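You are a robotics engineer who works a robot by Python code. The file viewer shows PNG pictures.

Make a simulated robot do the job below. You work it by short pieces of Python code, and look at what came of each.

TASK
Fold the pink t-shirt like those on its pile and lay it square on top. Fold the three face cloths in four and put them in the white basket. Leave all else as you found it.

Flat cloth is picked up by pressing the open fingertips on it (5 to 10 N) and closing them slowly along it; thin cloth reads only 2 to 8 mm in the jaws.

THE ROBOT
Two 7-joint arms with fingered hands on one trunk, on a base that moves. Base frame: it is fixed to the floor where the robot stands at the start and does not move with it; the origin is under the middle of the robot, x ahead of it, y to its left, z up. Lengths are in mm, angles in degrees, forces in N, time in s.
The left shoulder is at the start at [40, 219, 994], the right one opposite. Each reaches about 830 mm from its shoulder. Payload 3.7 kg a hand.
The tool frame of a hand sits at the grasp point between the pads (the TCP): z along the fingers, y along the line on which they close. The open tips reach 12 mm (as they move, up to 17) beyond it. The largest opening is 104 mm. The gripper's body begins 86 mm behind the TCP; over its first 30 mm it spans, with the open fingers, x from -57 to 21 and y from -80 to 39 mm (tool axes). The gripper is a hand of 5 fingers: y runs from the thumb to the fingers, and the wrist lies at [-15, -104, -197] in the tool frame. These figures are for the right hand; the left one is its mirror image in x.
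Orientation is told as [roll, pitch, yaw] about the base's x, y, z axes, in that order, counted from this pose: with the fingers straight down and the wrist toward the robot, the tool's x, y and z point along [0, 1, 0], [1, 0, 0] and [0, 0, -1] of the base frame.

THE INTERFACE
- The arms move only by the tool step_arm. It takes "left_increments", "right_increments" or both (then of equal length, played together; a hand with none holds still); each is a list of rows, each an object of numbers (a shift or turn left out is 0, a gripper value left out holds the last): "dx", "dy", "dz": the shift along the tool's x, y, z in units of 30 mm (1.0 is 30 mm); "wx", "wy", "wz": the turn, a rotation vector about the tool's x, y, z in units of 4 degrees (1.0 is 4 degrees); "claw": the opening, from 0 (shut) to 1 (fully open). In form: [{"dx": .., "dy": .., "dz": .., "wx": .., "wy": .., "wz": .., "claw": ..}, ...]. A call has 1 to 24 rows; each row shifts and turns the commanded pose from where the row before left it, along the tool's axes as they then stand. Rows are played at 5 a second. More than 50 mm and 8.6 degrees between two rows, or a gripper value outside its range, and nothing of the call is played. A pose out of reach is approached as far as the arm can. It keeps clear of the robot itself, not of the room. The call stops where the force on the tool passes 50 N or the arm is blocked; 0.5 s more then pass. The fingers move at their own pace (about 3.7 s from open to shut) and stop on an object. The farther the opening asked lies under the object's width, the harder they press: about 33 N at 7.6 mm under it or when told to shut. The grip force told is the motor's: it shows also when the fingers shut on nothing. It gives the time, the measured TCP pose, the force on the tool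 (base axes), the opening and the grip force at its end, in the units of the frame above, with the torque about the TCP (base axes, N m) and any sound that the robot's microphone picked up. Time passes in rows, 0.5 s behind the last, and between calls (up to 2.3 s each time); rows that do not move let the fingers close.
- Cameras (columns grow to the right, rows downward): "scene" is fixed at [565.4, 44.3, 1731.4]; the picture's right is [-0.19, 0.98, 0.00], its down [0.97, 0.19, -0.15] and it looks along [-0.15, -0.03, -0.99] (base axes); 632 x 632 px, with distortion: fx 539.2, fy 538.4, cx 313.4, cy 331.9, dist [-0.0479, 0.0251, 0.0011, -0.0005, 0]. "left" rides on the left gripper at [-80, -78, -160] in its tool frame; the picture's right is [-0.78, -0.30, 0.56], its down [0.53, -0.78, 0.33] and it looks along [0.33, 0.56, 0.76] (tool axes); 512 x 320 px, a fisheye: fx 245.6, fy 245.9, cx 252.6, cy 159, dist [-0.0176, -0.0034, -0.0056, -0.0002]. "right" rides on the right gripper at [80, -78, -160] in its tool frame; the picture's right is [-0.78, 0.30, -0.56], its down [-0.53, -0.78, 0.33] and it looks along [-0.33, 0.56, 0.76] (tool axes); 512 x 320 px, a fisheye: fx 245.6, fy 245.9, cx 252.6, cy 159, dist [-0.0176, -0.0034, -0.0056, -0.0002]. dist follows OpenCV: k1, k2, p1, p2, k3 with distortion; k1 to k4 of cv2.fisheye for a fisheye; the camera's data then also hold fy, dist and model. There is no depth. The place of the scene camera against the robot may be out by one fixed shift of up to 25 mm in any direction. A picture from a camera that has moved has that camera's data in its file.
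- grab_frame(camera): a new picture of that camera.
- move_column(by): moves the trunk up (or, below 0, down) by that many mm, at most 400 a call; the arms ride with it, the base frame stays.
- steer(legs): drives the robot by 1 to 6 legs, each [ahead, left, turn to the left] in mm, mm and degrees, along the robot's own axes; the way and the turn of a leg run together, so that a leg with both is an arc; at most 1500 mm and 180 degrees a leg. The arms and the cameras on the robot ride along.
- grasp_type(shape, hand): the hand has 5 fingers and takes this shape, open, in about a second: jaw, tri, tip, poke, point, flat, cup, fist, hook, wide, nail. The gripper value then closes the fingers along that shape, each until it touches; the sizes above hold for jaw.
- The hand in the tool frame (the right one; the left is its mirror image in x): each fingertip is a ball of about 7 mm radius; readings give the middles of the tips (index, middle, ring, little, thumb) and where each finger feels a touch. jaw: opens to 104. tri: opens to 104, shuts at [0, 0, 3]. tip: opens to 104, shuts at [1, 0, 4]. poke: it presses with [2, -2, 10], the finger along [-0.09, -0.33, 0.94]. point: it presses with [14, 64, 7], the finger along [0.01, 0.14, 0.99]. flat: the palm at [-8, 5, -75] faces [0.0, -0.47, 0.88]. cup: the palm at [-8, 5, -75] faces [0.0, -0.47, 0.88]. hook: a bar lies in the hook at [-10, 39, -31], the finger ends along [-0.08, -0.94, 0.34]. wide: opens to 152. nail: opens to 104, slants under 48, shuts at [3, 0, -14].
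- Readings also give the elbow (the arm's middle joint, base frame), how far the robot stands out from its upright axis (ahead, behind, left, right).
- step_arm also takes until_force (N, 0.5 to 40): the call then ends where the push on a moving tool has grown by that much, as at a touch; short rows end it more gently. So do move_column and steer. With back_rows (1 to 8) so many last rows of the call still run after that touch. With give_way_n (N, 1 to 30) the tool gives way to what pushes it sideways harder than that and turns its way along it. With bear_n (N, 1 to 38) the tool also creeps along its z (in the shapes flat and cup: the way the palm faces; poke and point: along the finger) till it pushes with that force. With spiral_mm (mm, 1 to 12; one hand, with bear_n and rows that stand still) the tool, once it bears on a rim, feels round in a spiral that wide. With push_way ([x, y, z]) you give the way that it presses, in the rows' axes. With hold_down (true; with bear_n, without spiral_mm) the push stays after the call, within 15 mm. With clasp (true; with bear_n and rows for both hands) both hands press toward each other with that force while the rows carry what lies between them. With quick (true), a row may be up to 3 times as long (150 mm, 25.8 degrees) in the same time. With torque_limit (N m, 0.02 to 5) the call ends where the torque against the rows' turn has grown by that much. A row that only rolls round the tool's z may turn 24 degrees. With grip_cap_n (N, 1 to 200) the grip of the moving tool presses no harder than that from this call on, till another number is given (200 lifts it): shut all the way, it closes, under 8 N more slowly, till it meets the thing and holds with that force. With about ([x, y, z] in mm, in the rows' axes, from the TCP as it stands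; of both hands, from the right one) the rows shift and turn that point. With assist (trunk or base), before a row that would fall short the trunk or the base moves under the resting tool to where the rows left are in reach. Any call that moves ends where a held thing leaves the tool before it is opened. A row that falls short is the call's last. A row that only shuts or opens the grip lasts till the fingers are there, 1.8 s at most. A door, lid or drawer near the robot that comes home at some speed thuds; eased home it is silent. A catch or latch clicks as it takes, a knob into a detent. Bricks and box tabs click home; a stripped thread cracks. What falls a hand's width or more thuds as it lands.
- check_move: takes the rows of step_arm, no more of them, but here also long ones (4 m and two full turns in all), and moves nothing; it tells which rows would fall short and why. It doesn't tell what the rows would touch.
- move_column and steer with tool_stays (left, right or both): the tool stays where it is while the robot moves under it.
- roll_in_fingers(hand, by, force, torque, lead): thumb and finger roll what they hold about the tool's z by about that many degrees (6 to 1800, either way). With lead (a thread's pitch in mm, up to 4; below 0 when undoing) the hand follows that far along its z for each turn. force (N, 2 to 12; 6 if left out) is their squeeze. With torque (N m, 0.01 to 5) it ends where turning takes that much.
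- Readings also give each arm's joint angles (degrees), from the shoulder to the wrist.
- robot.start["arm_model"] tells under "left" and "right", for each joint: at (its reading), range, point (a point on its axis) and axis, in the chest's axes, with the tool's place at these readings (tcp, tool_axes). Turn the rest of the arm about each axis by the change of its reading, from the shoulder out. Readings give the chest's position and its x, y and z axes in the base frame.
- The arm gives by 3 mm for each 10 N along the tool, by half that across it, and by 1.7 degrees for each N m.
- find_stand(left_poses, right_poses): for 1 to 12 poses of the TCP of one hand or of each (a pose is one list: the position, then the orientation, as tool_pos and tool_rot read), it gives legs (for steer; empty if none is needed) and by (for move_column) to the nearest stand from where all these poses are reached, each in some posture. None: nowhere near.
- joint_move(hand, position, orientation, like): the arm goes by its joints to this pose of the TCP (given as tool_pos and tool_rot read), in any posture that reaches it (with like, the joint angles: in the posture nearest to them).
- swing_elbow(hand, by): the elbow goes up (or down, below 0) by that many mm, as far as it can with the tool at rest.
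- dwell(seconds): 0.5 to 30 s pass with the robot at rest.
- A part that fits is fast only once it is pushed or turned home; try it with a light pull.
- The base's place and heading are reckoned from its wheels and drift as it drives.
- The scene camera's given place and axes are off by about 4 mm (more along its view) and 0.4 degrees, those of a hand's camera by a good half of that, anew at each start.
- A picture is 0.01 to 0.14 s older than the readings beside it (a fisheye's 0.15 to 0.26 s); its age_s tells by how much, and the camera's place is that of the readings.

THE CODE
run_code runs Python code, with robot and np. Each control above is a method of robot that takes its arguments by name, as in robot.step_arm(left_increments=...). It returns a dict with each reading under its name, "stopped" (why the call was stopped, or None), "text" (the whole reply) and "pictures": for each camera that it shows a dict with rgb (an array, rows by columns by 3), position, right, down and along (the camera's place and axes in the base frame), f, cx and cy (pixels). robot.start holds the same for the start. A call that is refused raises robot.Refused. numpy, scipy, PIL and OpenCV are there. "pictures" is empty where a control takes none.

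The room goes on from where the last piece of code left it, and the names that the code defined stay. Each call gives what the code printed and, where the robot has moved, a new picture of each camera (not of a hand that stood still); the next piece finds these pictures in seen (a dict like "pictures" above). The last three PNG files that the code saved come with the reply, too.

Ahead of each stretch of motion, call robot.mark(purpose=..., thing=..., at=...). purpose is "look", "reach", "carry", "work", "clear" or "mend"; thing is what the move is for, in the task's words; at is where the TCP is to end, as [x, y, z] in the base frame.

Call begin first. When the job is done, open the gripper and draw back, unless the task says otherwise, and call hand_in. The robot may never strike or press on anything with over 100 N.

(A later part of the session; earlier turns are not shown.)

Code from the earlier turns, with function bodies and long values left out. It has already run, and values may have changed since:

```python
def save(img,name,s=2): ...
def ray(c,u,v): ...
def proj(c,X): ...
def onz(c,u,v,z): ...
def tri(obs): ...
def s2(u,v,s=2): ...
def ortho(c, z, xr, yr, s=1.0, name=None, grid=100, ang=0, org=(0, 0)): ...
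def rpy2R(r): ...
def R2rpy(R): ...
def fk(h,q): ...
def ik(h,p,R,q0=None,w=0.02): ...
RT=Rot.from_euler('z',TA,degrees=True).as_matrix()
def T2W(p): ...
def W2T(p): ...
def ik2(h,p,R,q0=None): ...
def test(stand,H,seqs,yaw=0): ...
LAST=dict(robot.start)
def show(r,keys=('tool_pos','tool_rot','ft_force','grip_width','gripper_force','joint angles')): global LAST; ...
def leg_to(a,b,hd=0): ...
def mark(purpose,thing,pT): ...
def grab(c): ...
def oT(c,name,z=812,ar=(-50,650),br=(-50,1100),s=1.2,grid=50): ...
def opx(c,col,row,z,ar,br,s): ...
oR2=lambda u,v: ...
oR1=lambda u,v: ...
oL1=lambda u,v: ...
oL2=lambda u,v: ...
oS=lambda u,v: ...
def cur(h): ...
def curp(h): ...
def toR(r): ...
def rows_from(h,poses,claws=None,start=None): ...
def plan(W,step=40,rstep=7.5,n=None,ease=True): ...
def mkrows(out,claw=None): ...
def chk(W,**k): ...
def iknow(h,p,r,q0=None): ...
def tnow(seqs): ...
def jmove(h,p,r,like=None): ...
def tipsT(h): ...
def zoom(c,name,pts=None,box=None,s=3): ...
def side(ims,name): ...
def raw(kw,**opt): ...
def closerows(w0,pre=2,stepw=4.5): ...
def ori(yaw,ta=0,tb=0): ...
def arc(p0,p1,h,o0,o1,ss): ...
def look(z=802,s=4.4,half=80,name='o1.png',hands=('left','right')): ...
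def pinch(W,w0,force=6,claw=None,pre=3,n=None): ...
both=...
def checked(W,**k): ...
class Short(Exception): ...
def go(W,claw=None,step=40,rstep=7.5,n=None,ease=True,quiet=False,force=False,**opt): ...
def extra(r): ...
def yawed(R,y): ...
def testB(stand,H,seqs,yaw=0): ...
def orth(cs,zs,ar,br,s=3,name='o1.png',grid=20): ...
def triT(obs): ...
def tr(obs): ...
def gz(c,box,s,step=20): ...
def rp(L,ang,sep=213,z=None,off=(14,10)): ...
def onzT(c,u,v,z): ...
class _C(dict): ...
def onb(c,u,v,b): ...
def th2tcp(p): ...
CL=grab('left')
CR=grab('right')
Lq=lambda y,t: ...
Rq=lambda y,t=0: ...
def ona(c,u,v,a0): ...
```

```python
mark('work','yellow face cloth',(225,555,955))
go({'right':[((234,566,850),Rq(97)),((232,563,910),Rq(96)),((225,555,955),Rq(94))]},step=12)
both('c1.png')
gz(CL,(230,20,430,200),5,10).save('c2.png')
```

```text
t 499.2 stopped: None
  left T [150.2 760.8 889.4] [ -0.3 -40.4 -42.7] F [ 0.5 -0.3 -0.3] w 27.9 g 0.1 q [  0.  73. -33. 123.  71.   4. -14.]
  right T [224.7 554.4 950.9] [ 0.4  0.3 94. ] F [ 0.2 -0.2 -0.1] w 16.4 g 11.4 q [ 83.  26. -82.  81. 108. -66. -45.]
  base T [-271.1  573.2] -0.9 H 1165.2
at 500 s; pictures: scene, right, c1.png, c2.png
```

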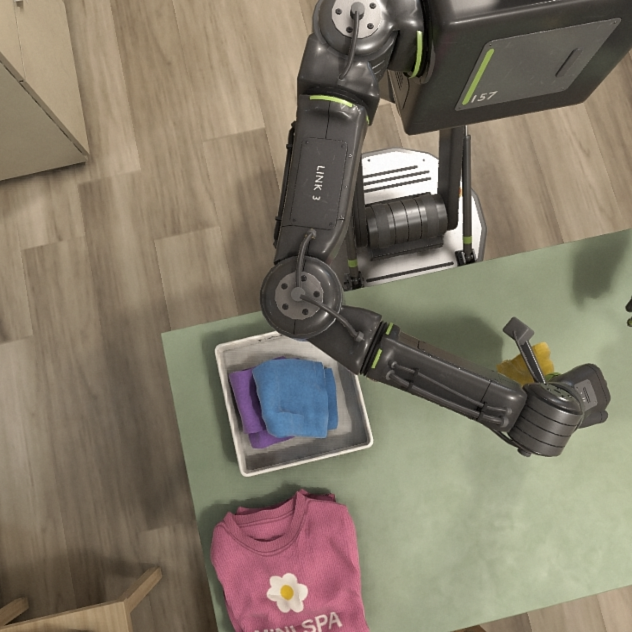

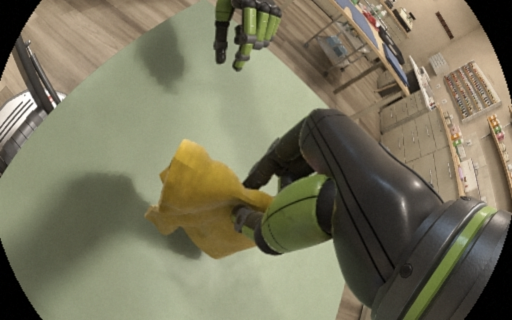

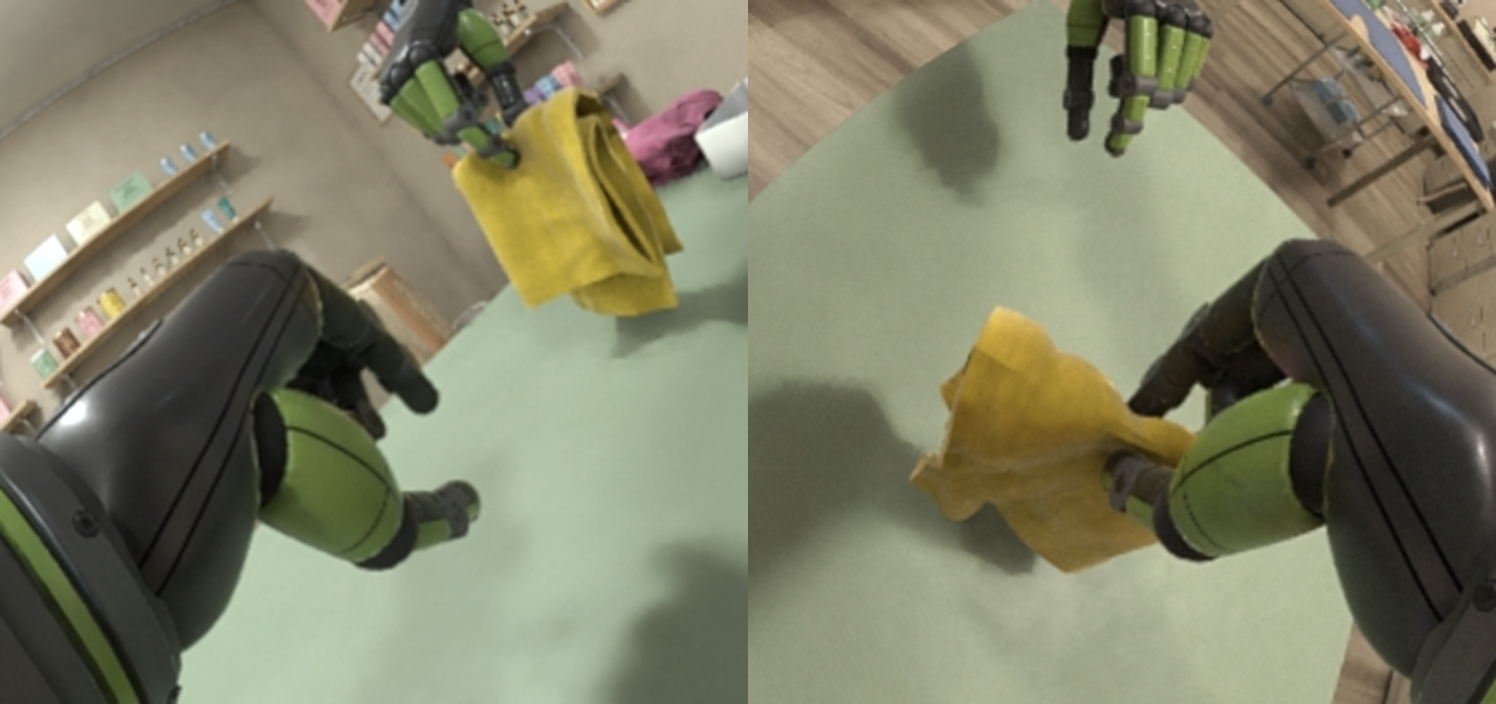

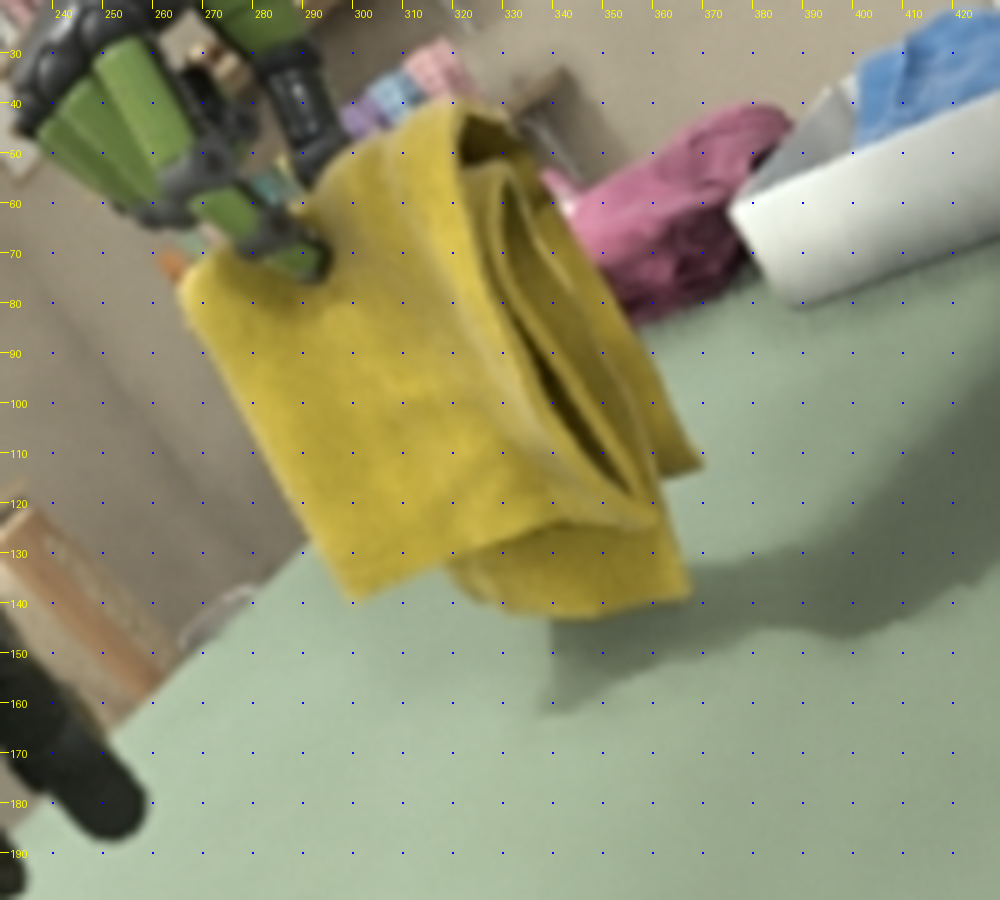

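```python
S=grab('scene')
gz(CL,(370,5,480,95),10,10).save('c1.png')
gz(S,(205,310,385,485),6,10).save('c2.png')
oT(S,'o1.png',z=850,ar=(20,300),br=(60,340),s=3.5,grid=20)
print(W2T(CL['position']))
```

```text
[-23.61424975 812.73571794 960.9       ]
at 500 s; pictures: c1.png, c2.png, o1.png
```

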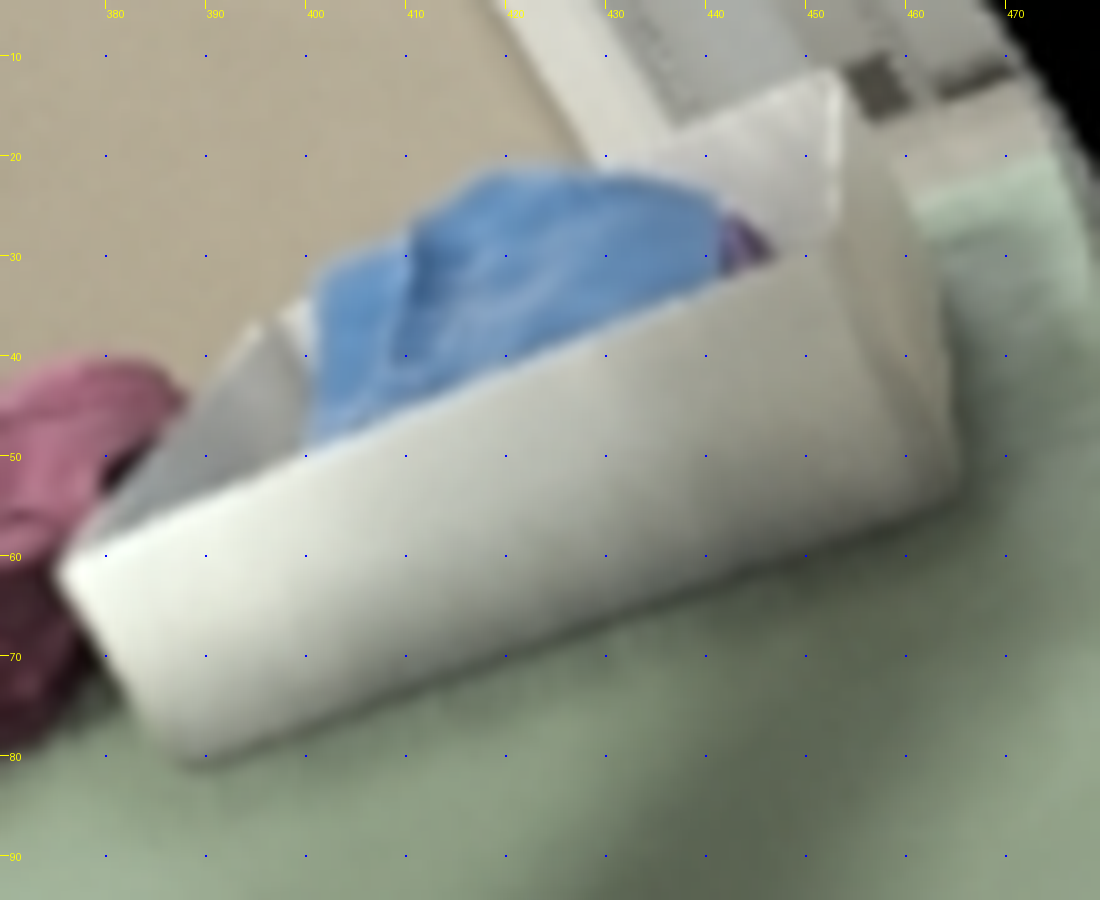

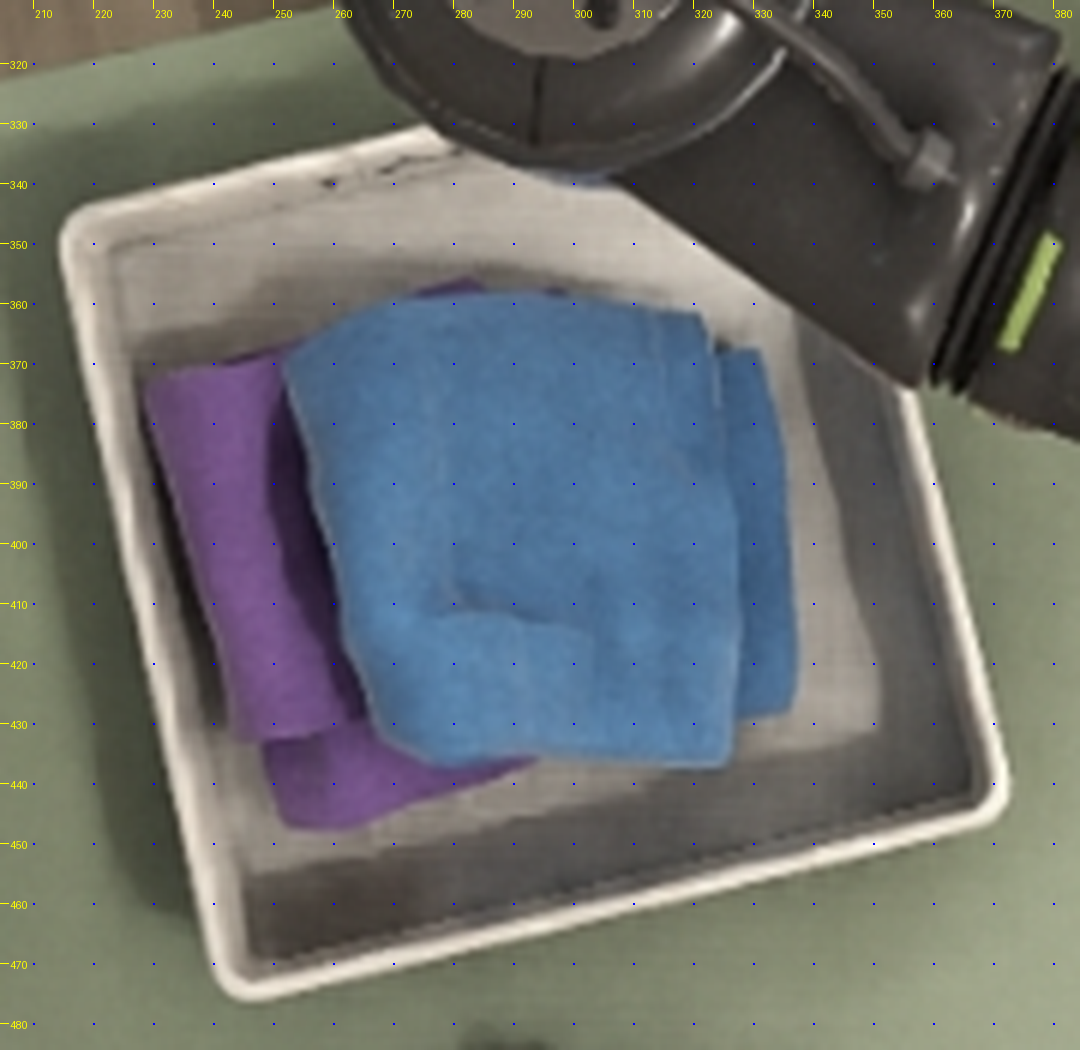

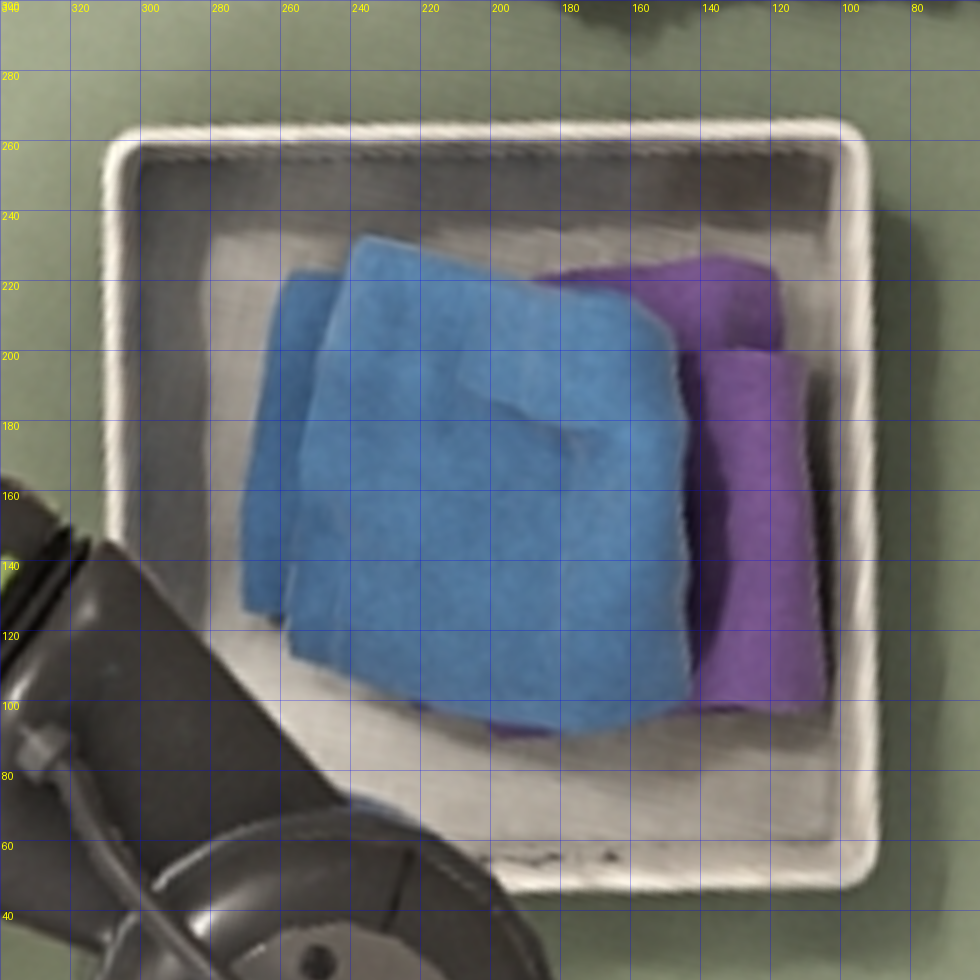

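```python
for nme,s,l in [('rim far-left',(371,445),(375,61.5)),('rim far-right',(243,474),(395,37)),('rim near-right',(216,346),(452.5,11.5)),
                ('blue far crease',(272,434),(402,31)),('blue bump',(272,412),(418,22)),('blue near crease',(253,370),(440,24)),('blue near side',(285,359),(441,30)),('purple near crease',(231,374),(443,26))]:
    print(nme,tr([(S,s),(CL,l)]))
# heights from the left ray where it passes given b
for nme,l,b in [('far crease',(402,31),165),('bump',(418,22),165),('mid',(428,22),160),('near',(440,24),150),('purple',(443,26),110)]:
    o=W2T(CL['position']); d=ray(CL,*l); d=RT.T@np.array(d[1] if isinstance(d,tuple) else d,float); print(nme,(o+d*(b-o[1])/d[1]).round(0))
for nme,l,b in [('rimFL',(375,61.5),307),('rimFR',(395,37),95),('rimNR',(452.5,11.5),93),('rimNL',(452,28),306),('baseFL',(389,81),300)]:
    o=W2T(CL['position']); d=ray(CL,*l); d=RT.T@np.array(d[1] if isinstance(d,tuple) else d,float); print(nme,(o+d*(b-o[1])/d[1]).round(0))
```

```text
rim far-left (array([262.2, 305.8, 853.8]), [1.4, 1.4])
rim far-right (array([264.4,  97.8, 853.1]), [4.1, 4.1])
rim near-right (array([ 52.6,  94.6, 853. ]), [2.9, 2.9])
blue far crease (array([211.9, 156.7, 868.5]), [3.1, 3.1])
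blue bump (array([166.2, 160.4, 871.6]), [9.6, 9.6])
blue near crease (array([102.1, 145. , 843.4]), [1.4, 1.4])
blue near side (array([ 96.3, 200.4, 839.6]), [2.3, 2.3])
purple near crease (array([101.4, 106.8, 829.2]), [3.7, 3.7])
far crease [212. 165. 869.]
bump [155. 165. 873.]
mid [130. 160. 862.]
near [103. 150. 844.]
purple [105. 110. 829.]
rimFL [263. 307. 854.]
rimFR [270.  95. 852.]
rimNR [ 56.  93. 852.]
rimNL [ 52. 306. 856.]
baseFL [261. 300. 797.]
at 500 s; pictures: none, as the robot has not moved
```

```python
WO={'right':[((205,470,1000),Rq(55,5)),((175,320,1015),Rq(-15,12)),((150,170,1010),Rq(-70,18)),((146,122,985),Rq(-88,22)),((146,130,965),Rq(-90,25)),((146,165,940),Rq(-90,28)),((146,205,905),Rq(-90,30)),((146,237,880),Rq(-90,32))]}
print('O',checked(WO,step=30,rstep=6))
WN={'right':[((205,470,1000),Rq(65,5)),((200,320,1010),Rq(25,15)),((225,200,1000),Rq(0,22)),((222,190,965),Rq(0,25)),((185,190,940),Rq(0,28)),((140,190,900),Rq(0,30)),((100,190,872),Rq(0,32))]}
print('N',checked(WN,step=30,rstep=6))
tnow({'right':[(WO['right'][i][0],WO['right'][i][1]) for i in (3,7)]}) if False else None
for p,R in [WO['right'][3],WO['right'][7],WN['right'][3],WN['right'][6]]:
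    q,e,el=iknow('right',p,R); print(p,'err %.1f'%e,q.round(0),el.round(0))
print([(j['range']) for j in robot.start['arm_model']['right']['joints']] if 'joints' in robot.start['arm_model']['right'] else robot.start['arm_model']['right'])
```

```text
O True
N True
(146, 122, 985) err 0.0 [ 119.   56. -134.  114.   59. -112.  139.] [ -62.   98. 1245.]
(146, 237, 880) err 0.6 [ 100.   23. -139.  104.   75. -112.  169.] [  61.  237. 1202.]
(222, 190, 965) err 0.0 [ 64.  88. -77. 121.  27. -35.  67.] [-209.   38. 1158.]
(100, 190, 872) err 0.0 [  61.   99. -111.  131.  -48.  -40.  126.] [-269.   40. 1176.]
{'at': [106.05, 79.3, -64.97, 119.71, -90.76, 95.89, -140.3], 'range': [[-66.0, 170.0], [-23.0, 147.0], [-147.0, 147.0], [2.0, 144.0], [-164.0, 164.0], [-115.0, 115.0], [-172.0, 172.0]], 'point': [[40.1, -150.6, 0.6], [40.1, -219.2, 0.6], [57.1, -312.7, 5.5], [111.5, -527.5, 29.9], [173.7, -483.6, 88.0], [283.9, -357.5, 195.8], [316.7, -357.4, 151.7]], 'axis': [[0.0, -1.0, 0.0], [0.2764, 0.0, -0.9611], [0.1784, -0.9826, 0.0513], [-0.65, -0.0786, 0.7559], [0.5532, 0.6331, 0.5415], [-0.5124, 0.7711, -0.378], [0.5966, 0.003, -0.8025]], 'slides': [False, False, False, False, False, False, False], 'tcp': [387.0, -341.8, -2.1], 'tool_axes': [[0.0003, 1.0, 0.0039], [1.0, -0.0002, -0.0065], [-0.0065, 0.0039, -1.0]]}
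at 500 s; pictures: scene
```

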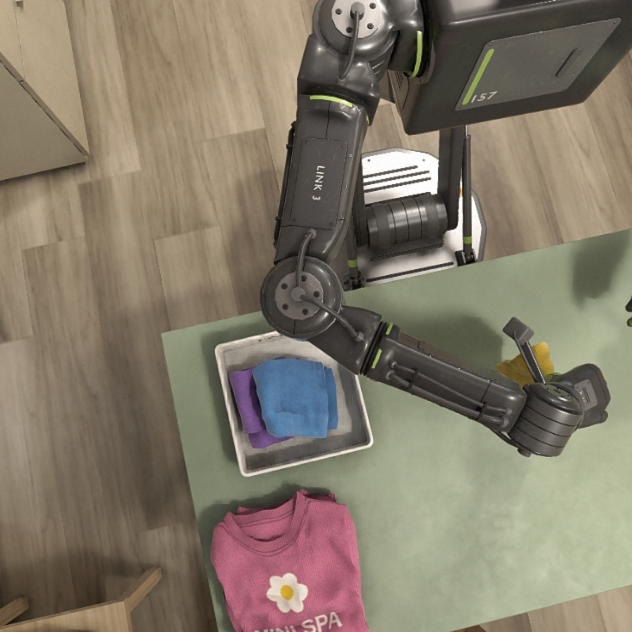

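```python
mark('carry','yellow face cloth',(229,198,995))
go({'right':[((218,470,995),Rq(68,5)),((220,320,1008),Rq(27,15)),((229,198,995),Rq(0,24))]},step=28,rstep=6)
both('c1.png'); S=grab('scene'); oT(S,'o1.png',z=860,ar=(0,360),br=(40,400),s=2.8,grid=20)
```

```text
t 504.8 stopped: None
  left T [149.5 759.6 890. ] [ -0.2 -40.4 -42.8] F [ 0.5 -0.3 -0.4] w 27.9 g 0.0 q [  1.  73. -34. 123.  70.   4. -13.]
  right T [228.2 197.9 993.2] [  0.3 -24.1  -0.1] F [-0.6 -0.2  0. ] w 12.3 g 12.1 q [ 75.  87. -82. 121.  36. -39.  60.]
  base T [-271.1  573.1] -0.9 H 1166.3
at 505 s; pictures: scene, right, c1.png, o1.png
```

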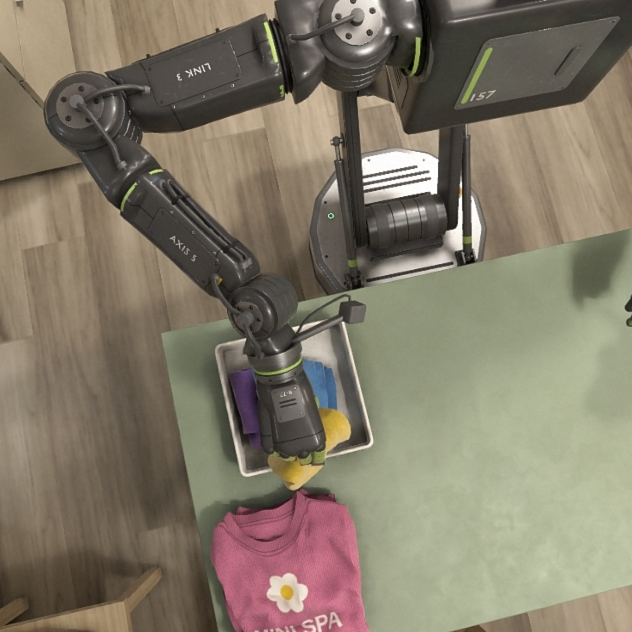

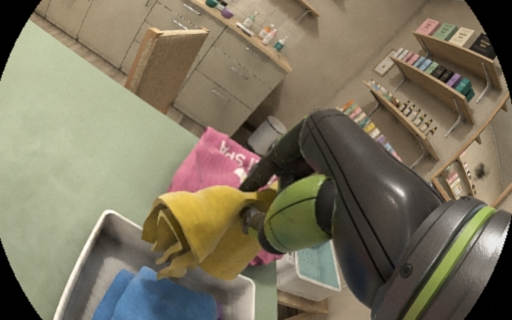

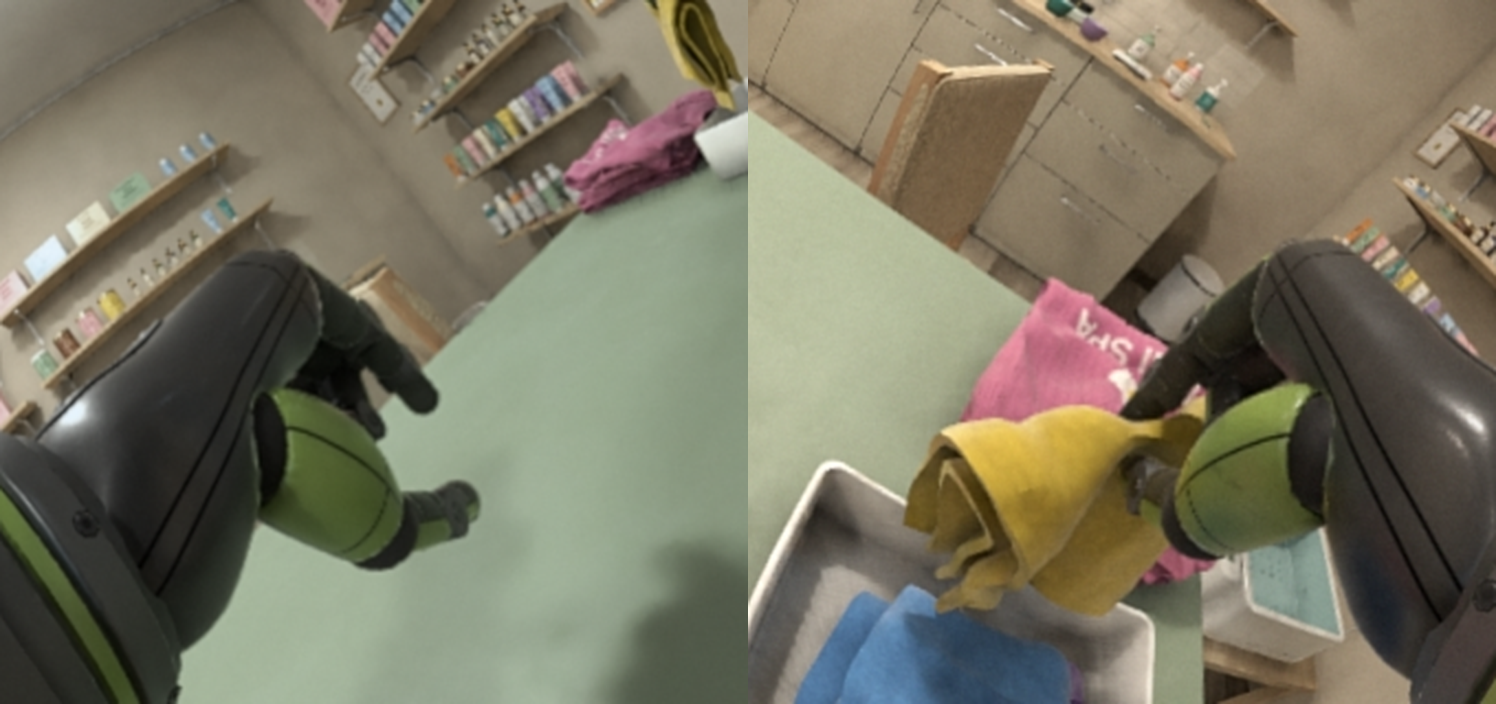

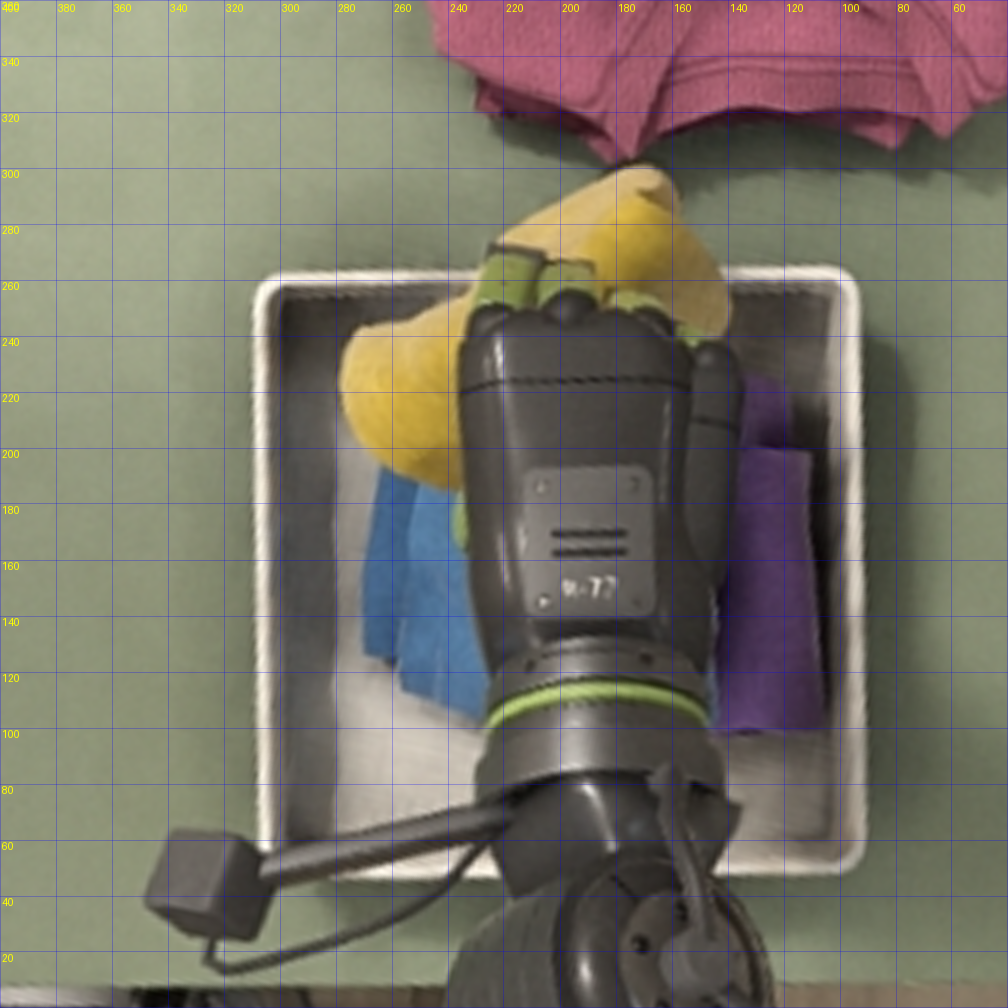

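```python
gz(CR,(110,150,310,320),6,10).save('c1.png')
gz(CL,(335,0,425,80),10,10).save('c2.png')
gz(S,(245,390,370,500),8,10).save('c3.png')
print(LAST['right_fingertips'], tipsT('right')[[0,4]])
```

```text
[[0.3, 10.7, 3.2], [-9.5, -2.9, -58.8], [-24.9, -4.4, -66.5], [-37.0, -4.6, -71.2], [-7.4, -8.8, 1.5]] [[239.25214765 198.16970333 994.64954047]
 [220.76076532 190.49316958 988.20209066]]
at 505 s; pictures: c1.png, c2.png, c3.png
```

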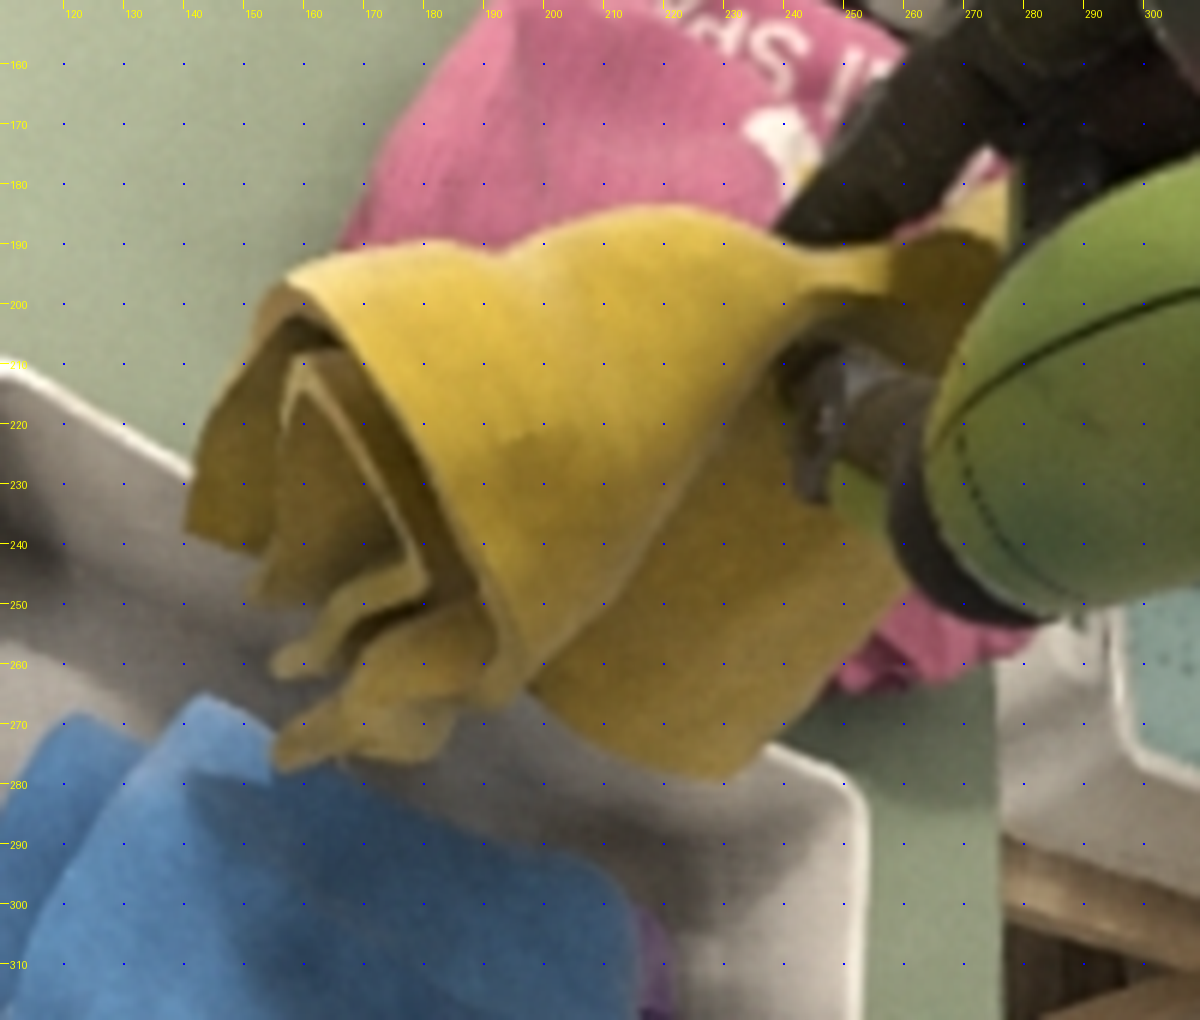

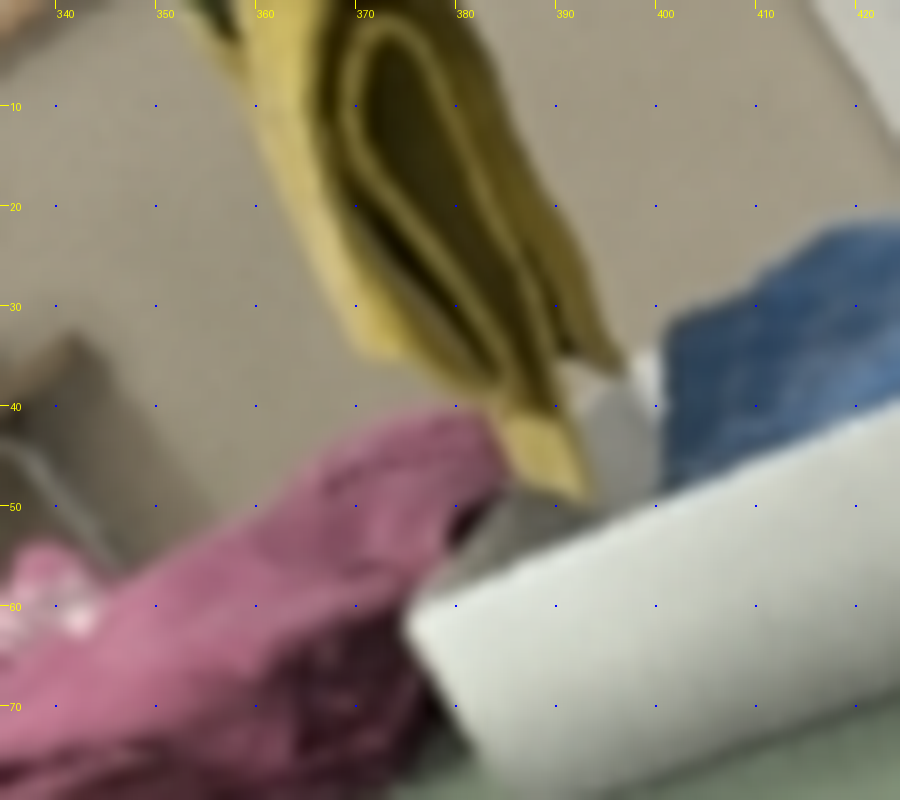

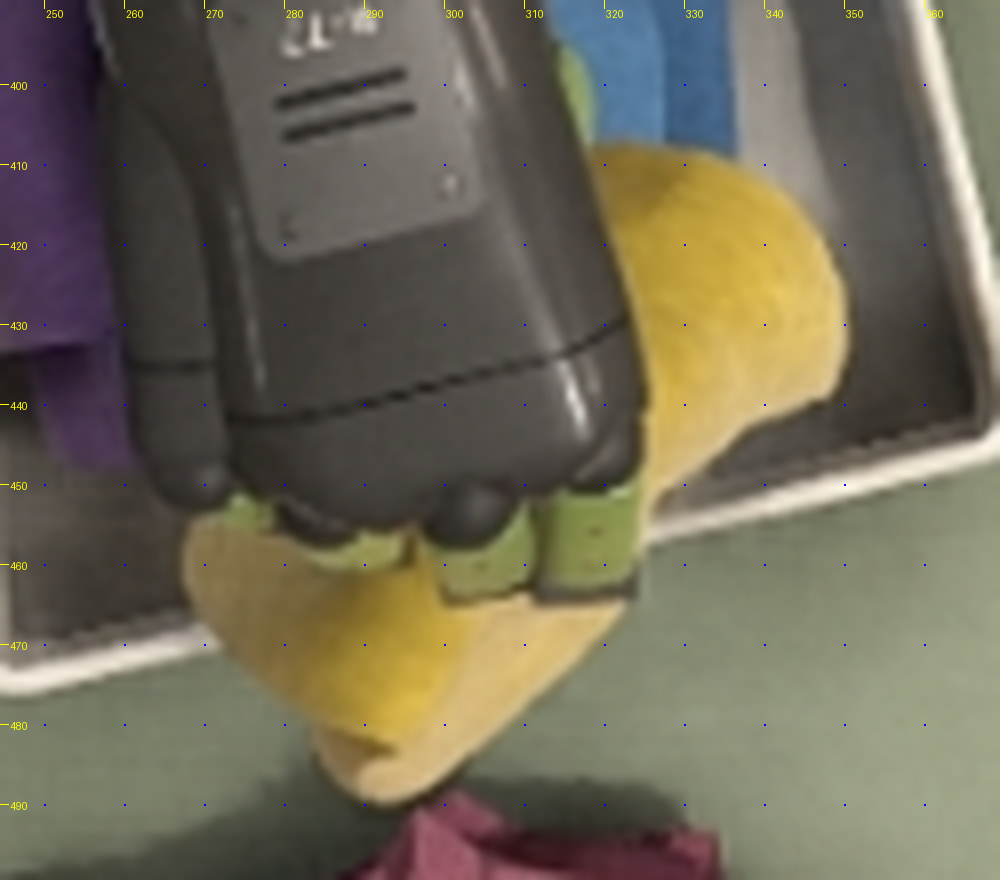

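```python
mark('carry','yellow face cloth',(92,198,878))
go({'right':[((218,198,976),ori(-18,0,-25)),((176,198,941),ori(-22,0,-28)),((130,198,906),ori(-22,0,-31)),((92,198,878),ori(-22,0,-33))]},step=14,rstep=4.5)
both('c1.png'); S=grab('scene'); oT(S,'o1.png',z=865,ar=(0,360),br=(40,400),s=2.8,grid=20)
```

```text
t 509.4 stopped: None
  left T [149.1 759.6 890.2] [ -0.2 -40.4 -42.8] F [ 0.5 -0.3 -0.4] w 27.9 g 0.2 q [  1.  73. -34. 123.  70.   4. -13.]
  right T [ 92.2 198.3 877.9] [ 13.5 -30.3 -25.5] F [-0.5 -0.2  0.2] w 12.2 g 11.8 q [  48.   94. -100.  138.  -34.  -62.  131.]
  base T [-271.1  573.1] -0.9 H 1166.3
at 509 s; pictures: scene, right, c1.png, o1.png
```

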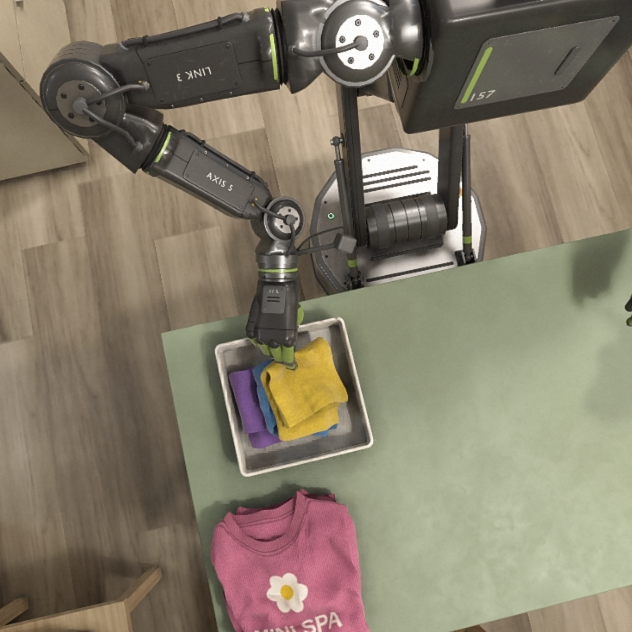

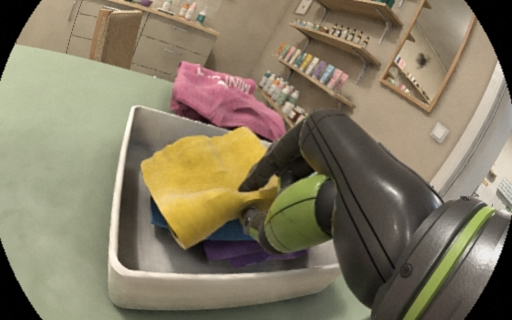

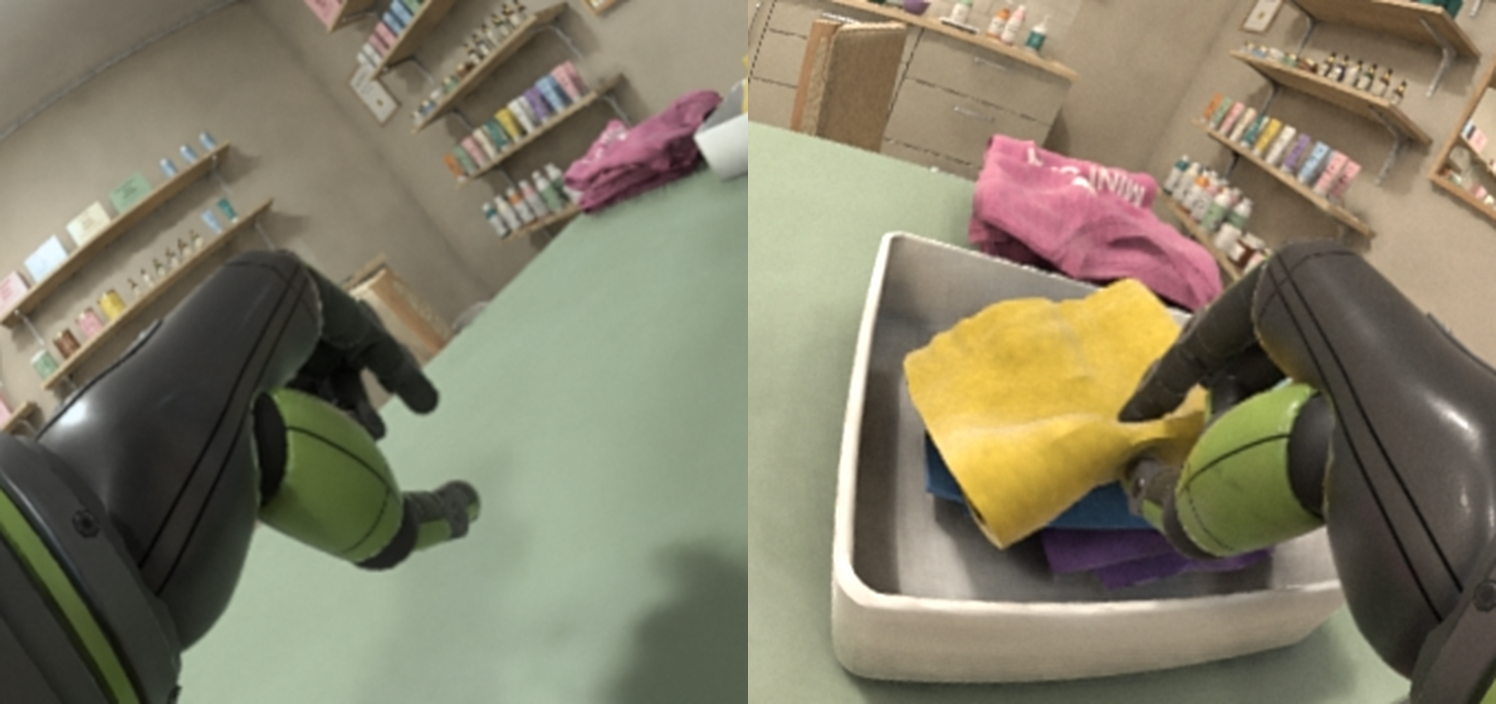

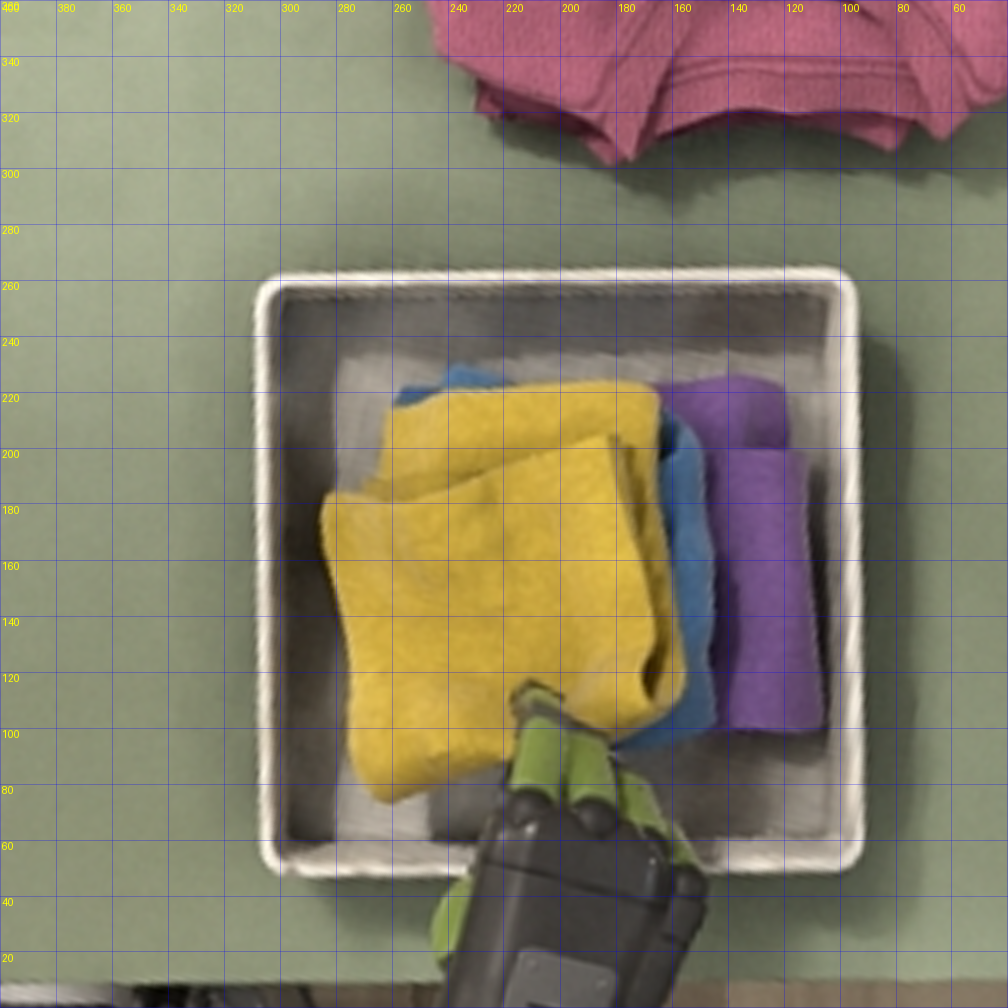

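```python
Rn=ori(-22,0,-33)
mark('clear','yellow face cloth',(40,205,975))
go({'right':[((92,198,873),Rn)]},n=1,quiet=True)
raw({'right_increments':[{'claw':26/104},{'claw':36/104}]})
go({'right':[((76,198,893),Rn),((58,200,925),Rn),((45,215,975),ori(-12,0,-25))]},claw=44,step=16)
both('c1.png'); S=grab('scene'); oT(S,'o1.png',z=865,ar=(20,300),br=(70,340),s=3.6,grid=20)
```

```text
t 511.7 stopped: None
  left T [149.  759.7 890.3] [ -0.2 -40.4 -42.8] F [ 0.5 -0.4 -0.4] w 27.9 g 0.1 q [  1.  73. -34. 123.  70.   4. -13.]
  right T [ 91.9 197.9 872.9] [ 13.9 -30.3 -26. ] F [-0.9  0.   0.5] w 34.2 g 0.1 q [  47.   93. -101.  137.  -35.  -63.  132.]
  base T [-271.1  573.1] -0.9 H 1166.4
CHECK: 9 right hand would fall short: row 4, 5, 6, 7, 8, 9 (row 4: joint 4 at its end (1 is at the shoulder); short by 14.0 mm and 0.0 degrees; the last pose is in reach with the trunk moved by -250.0 mm; with assist the robot looks for a place from which the rows are in reach)
Traceback (most recent call last):
  File "code191", line 5, in <module>
    go({'right':[((76,198,893),Rn),((58,200,925),Rn),((45,215,975),ori(-12,0,-25))]},claw=44,step=16)
    ~~^^^^^^^^^^^^^^^^^^^^^^^^^^^^^^^^^^^^^^^^^^^^^^^^^^^^^^^^^^^^^^^^^^^^^^^^^^^^^^^^^^^^^^^^^^^^^^^
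  File "code43", line 12, in go
    if not force and not checked(W,step=step,rstep=rstep,n=n,ease=ease): raise Short('not moved')
                                                                         ^^^^^^^^^^^^^^^^^^^^^^^^
Short: not moved
at 512 s; pictures: scene, right
```

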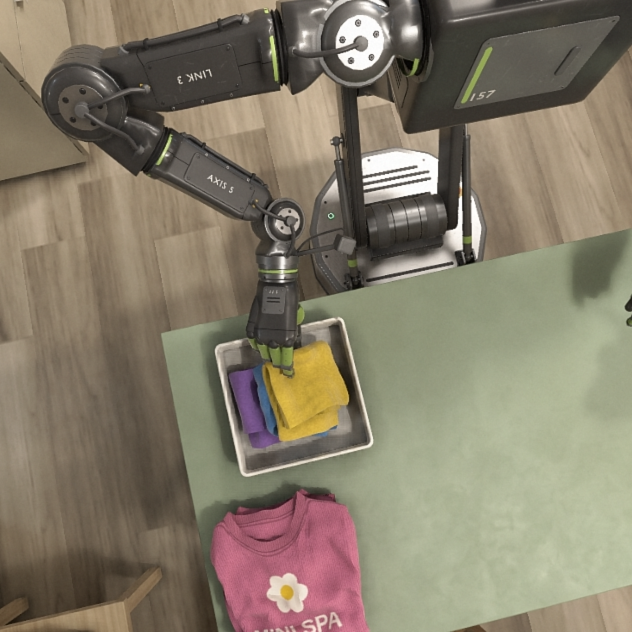

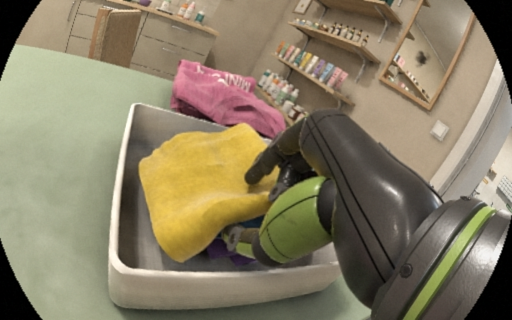

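```python
CR=grab('right'); S=grab('scene'); oT(S,'o1.png',z=865,ar=(20,300),br=(70,340),s=3.6,grid=20)
gz(CR,(100,90,320,300),5,10).save('c1.png')
print(tipsT('right')[[0,4]])
WU={'right':[((86,198,893),ori(-22,0,-30)),((92,205,935),ori(-15,0,-20)),((120,240,985),ori(0,0,-8))]}
print(checked(WU,step=18))
WU2={'right':[((86,198,893),ori(-22,0,-30)),((92,210,935),ori(-10,0,-20)),((150,330,975),ori(40,0,-5))]}
print(checked(WU2,step=18))
```

```text
[[113.79279263 189.40042201 881.99507286]
 [ 72.84822901 207.83493523 856.92374597]]
CHECK: 9 right hand would fall short: row 4 (row 4: joint 4 at its end (1 is at the shoulder); short by 9.0 mm and 2.0 degrees; another posture of the arm reaches the last pose; with assist the robot looks for a place from which the rows are in reach)
False
True
at 512 s; pictures: scene, o1.png, c1.png
```

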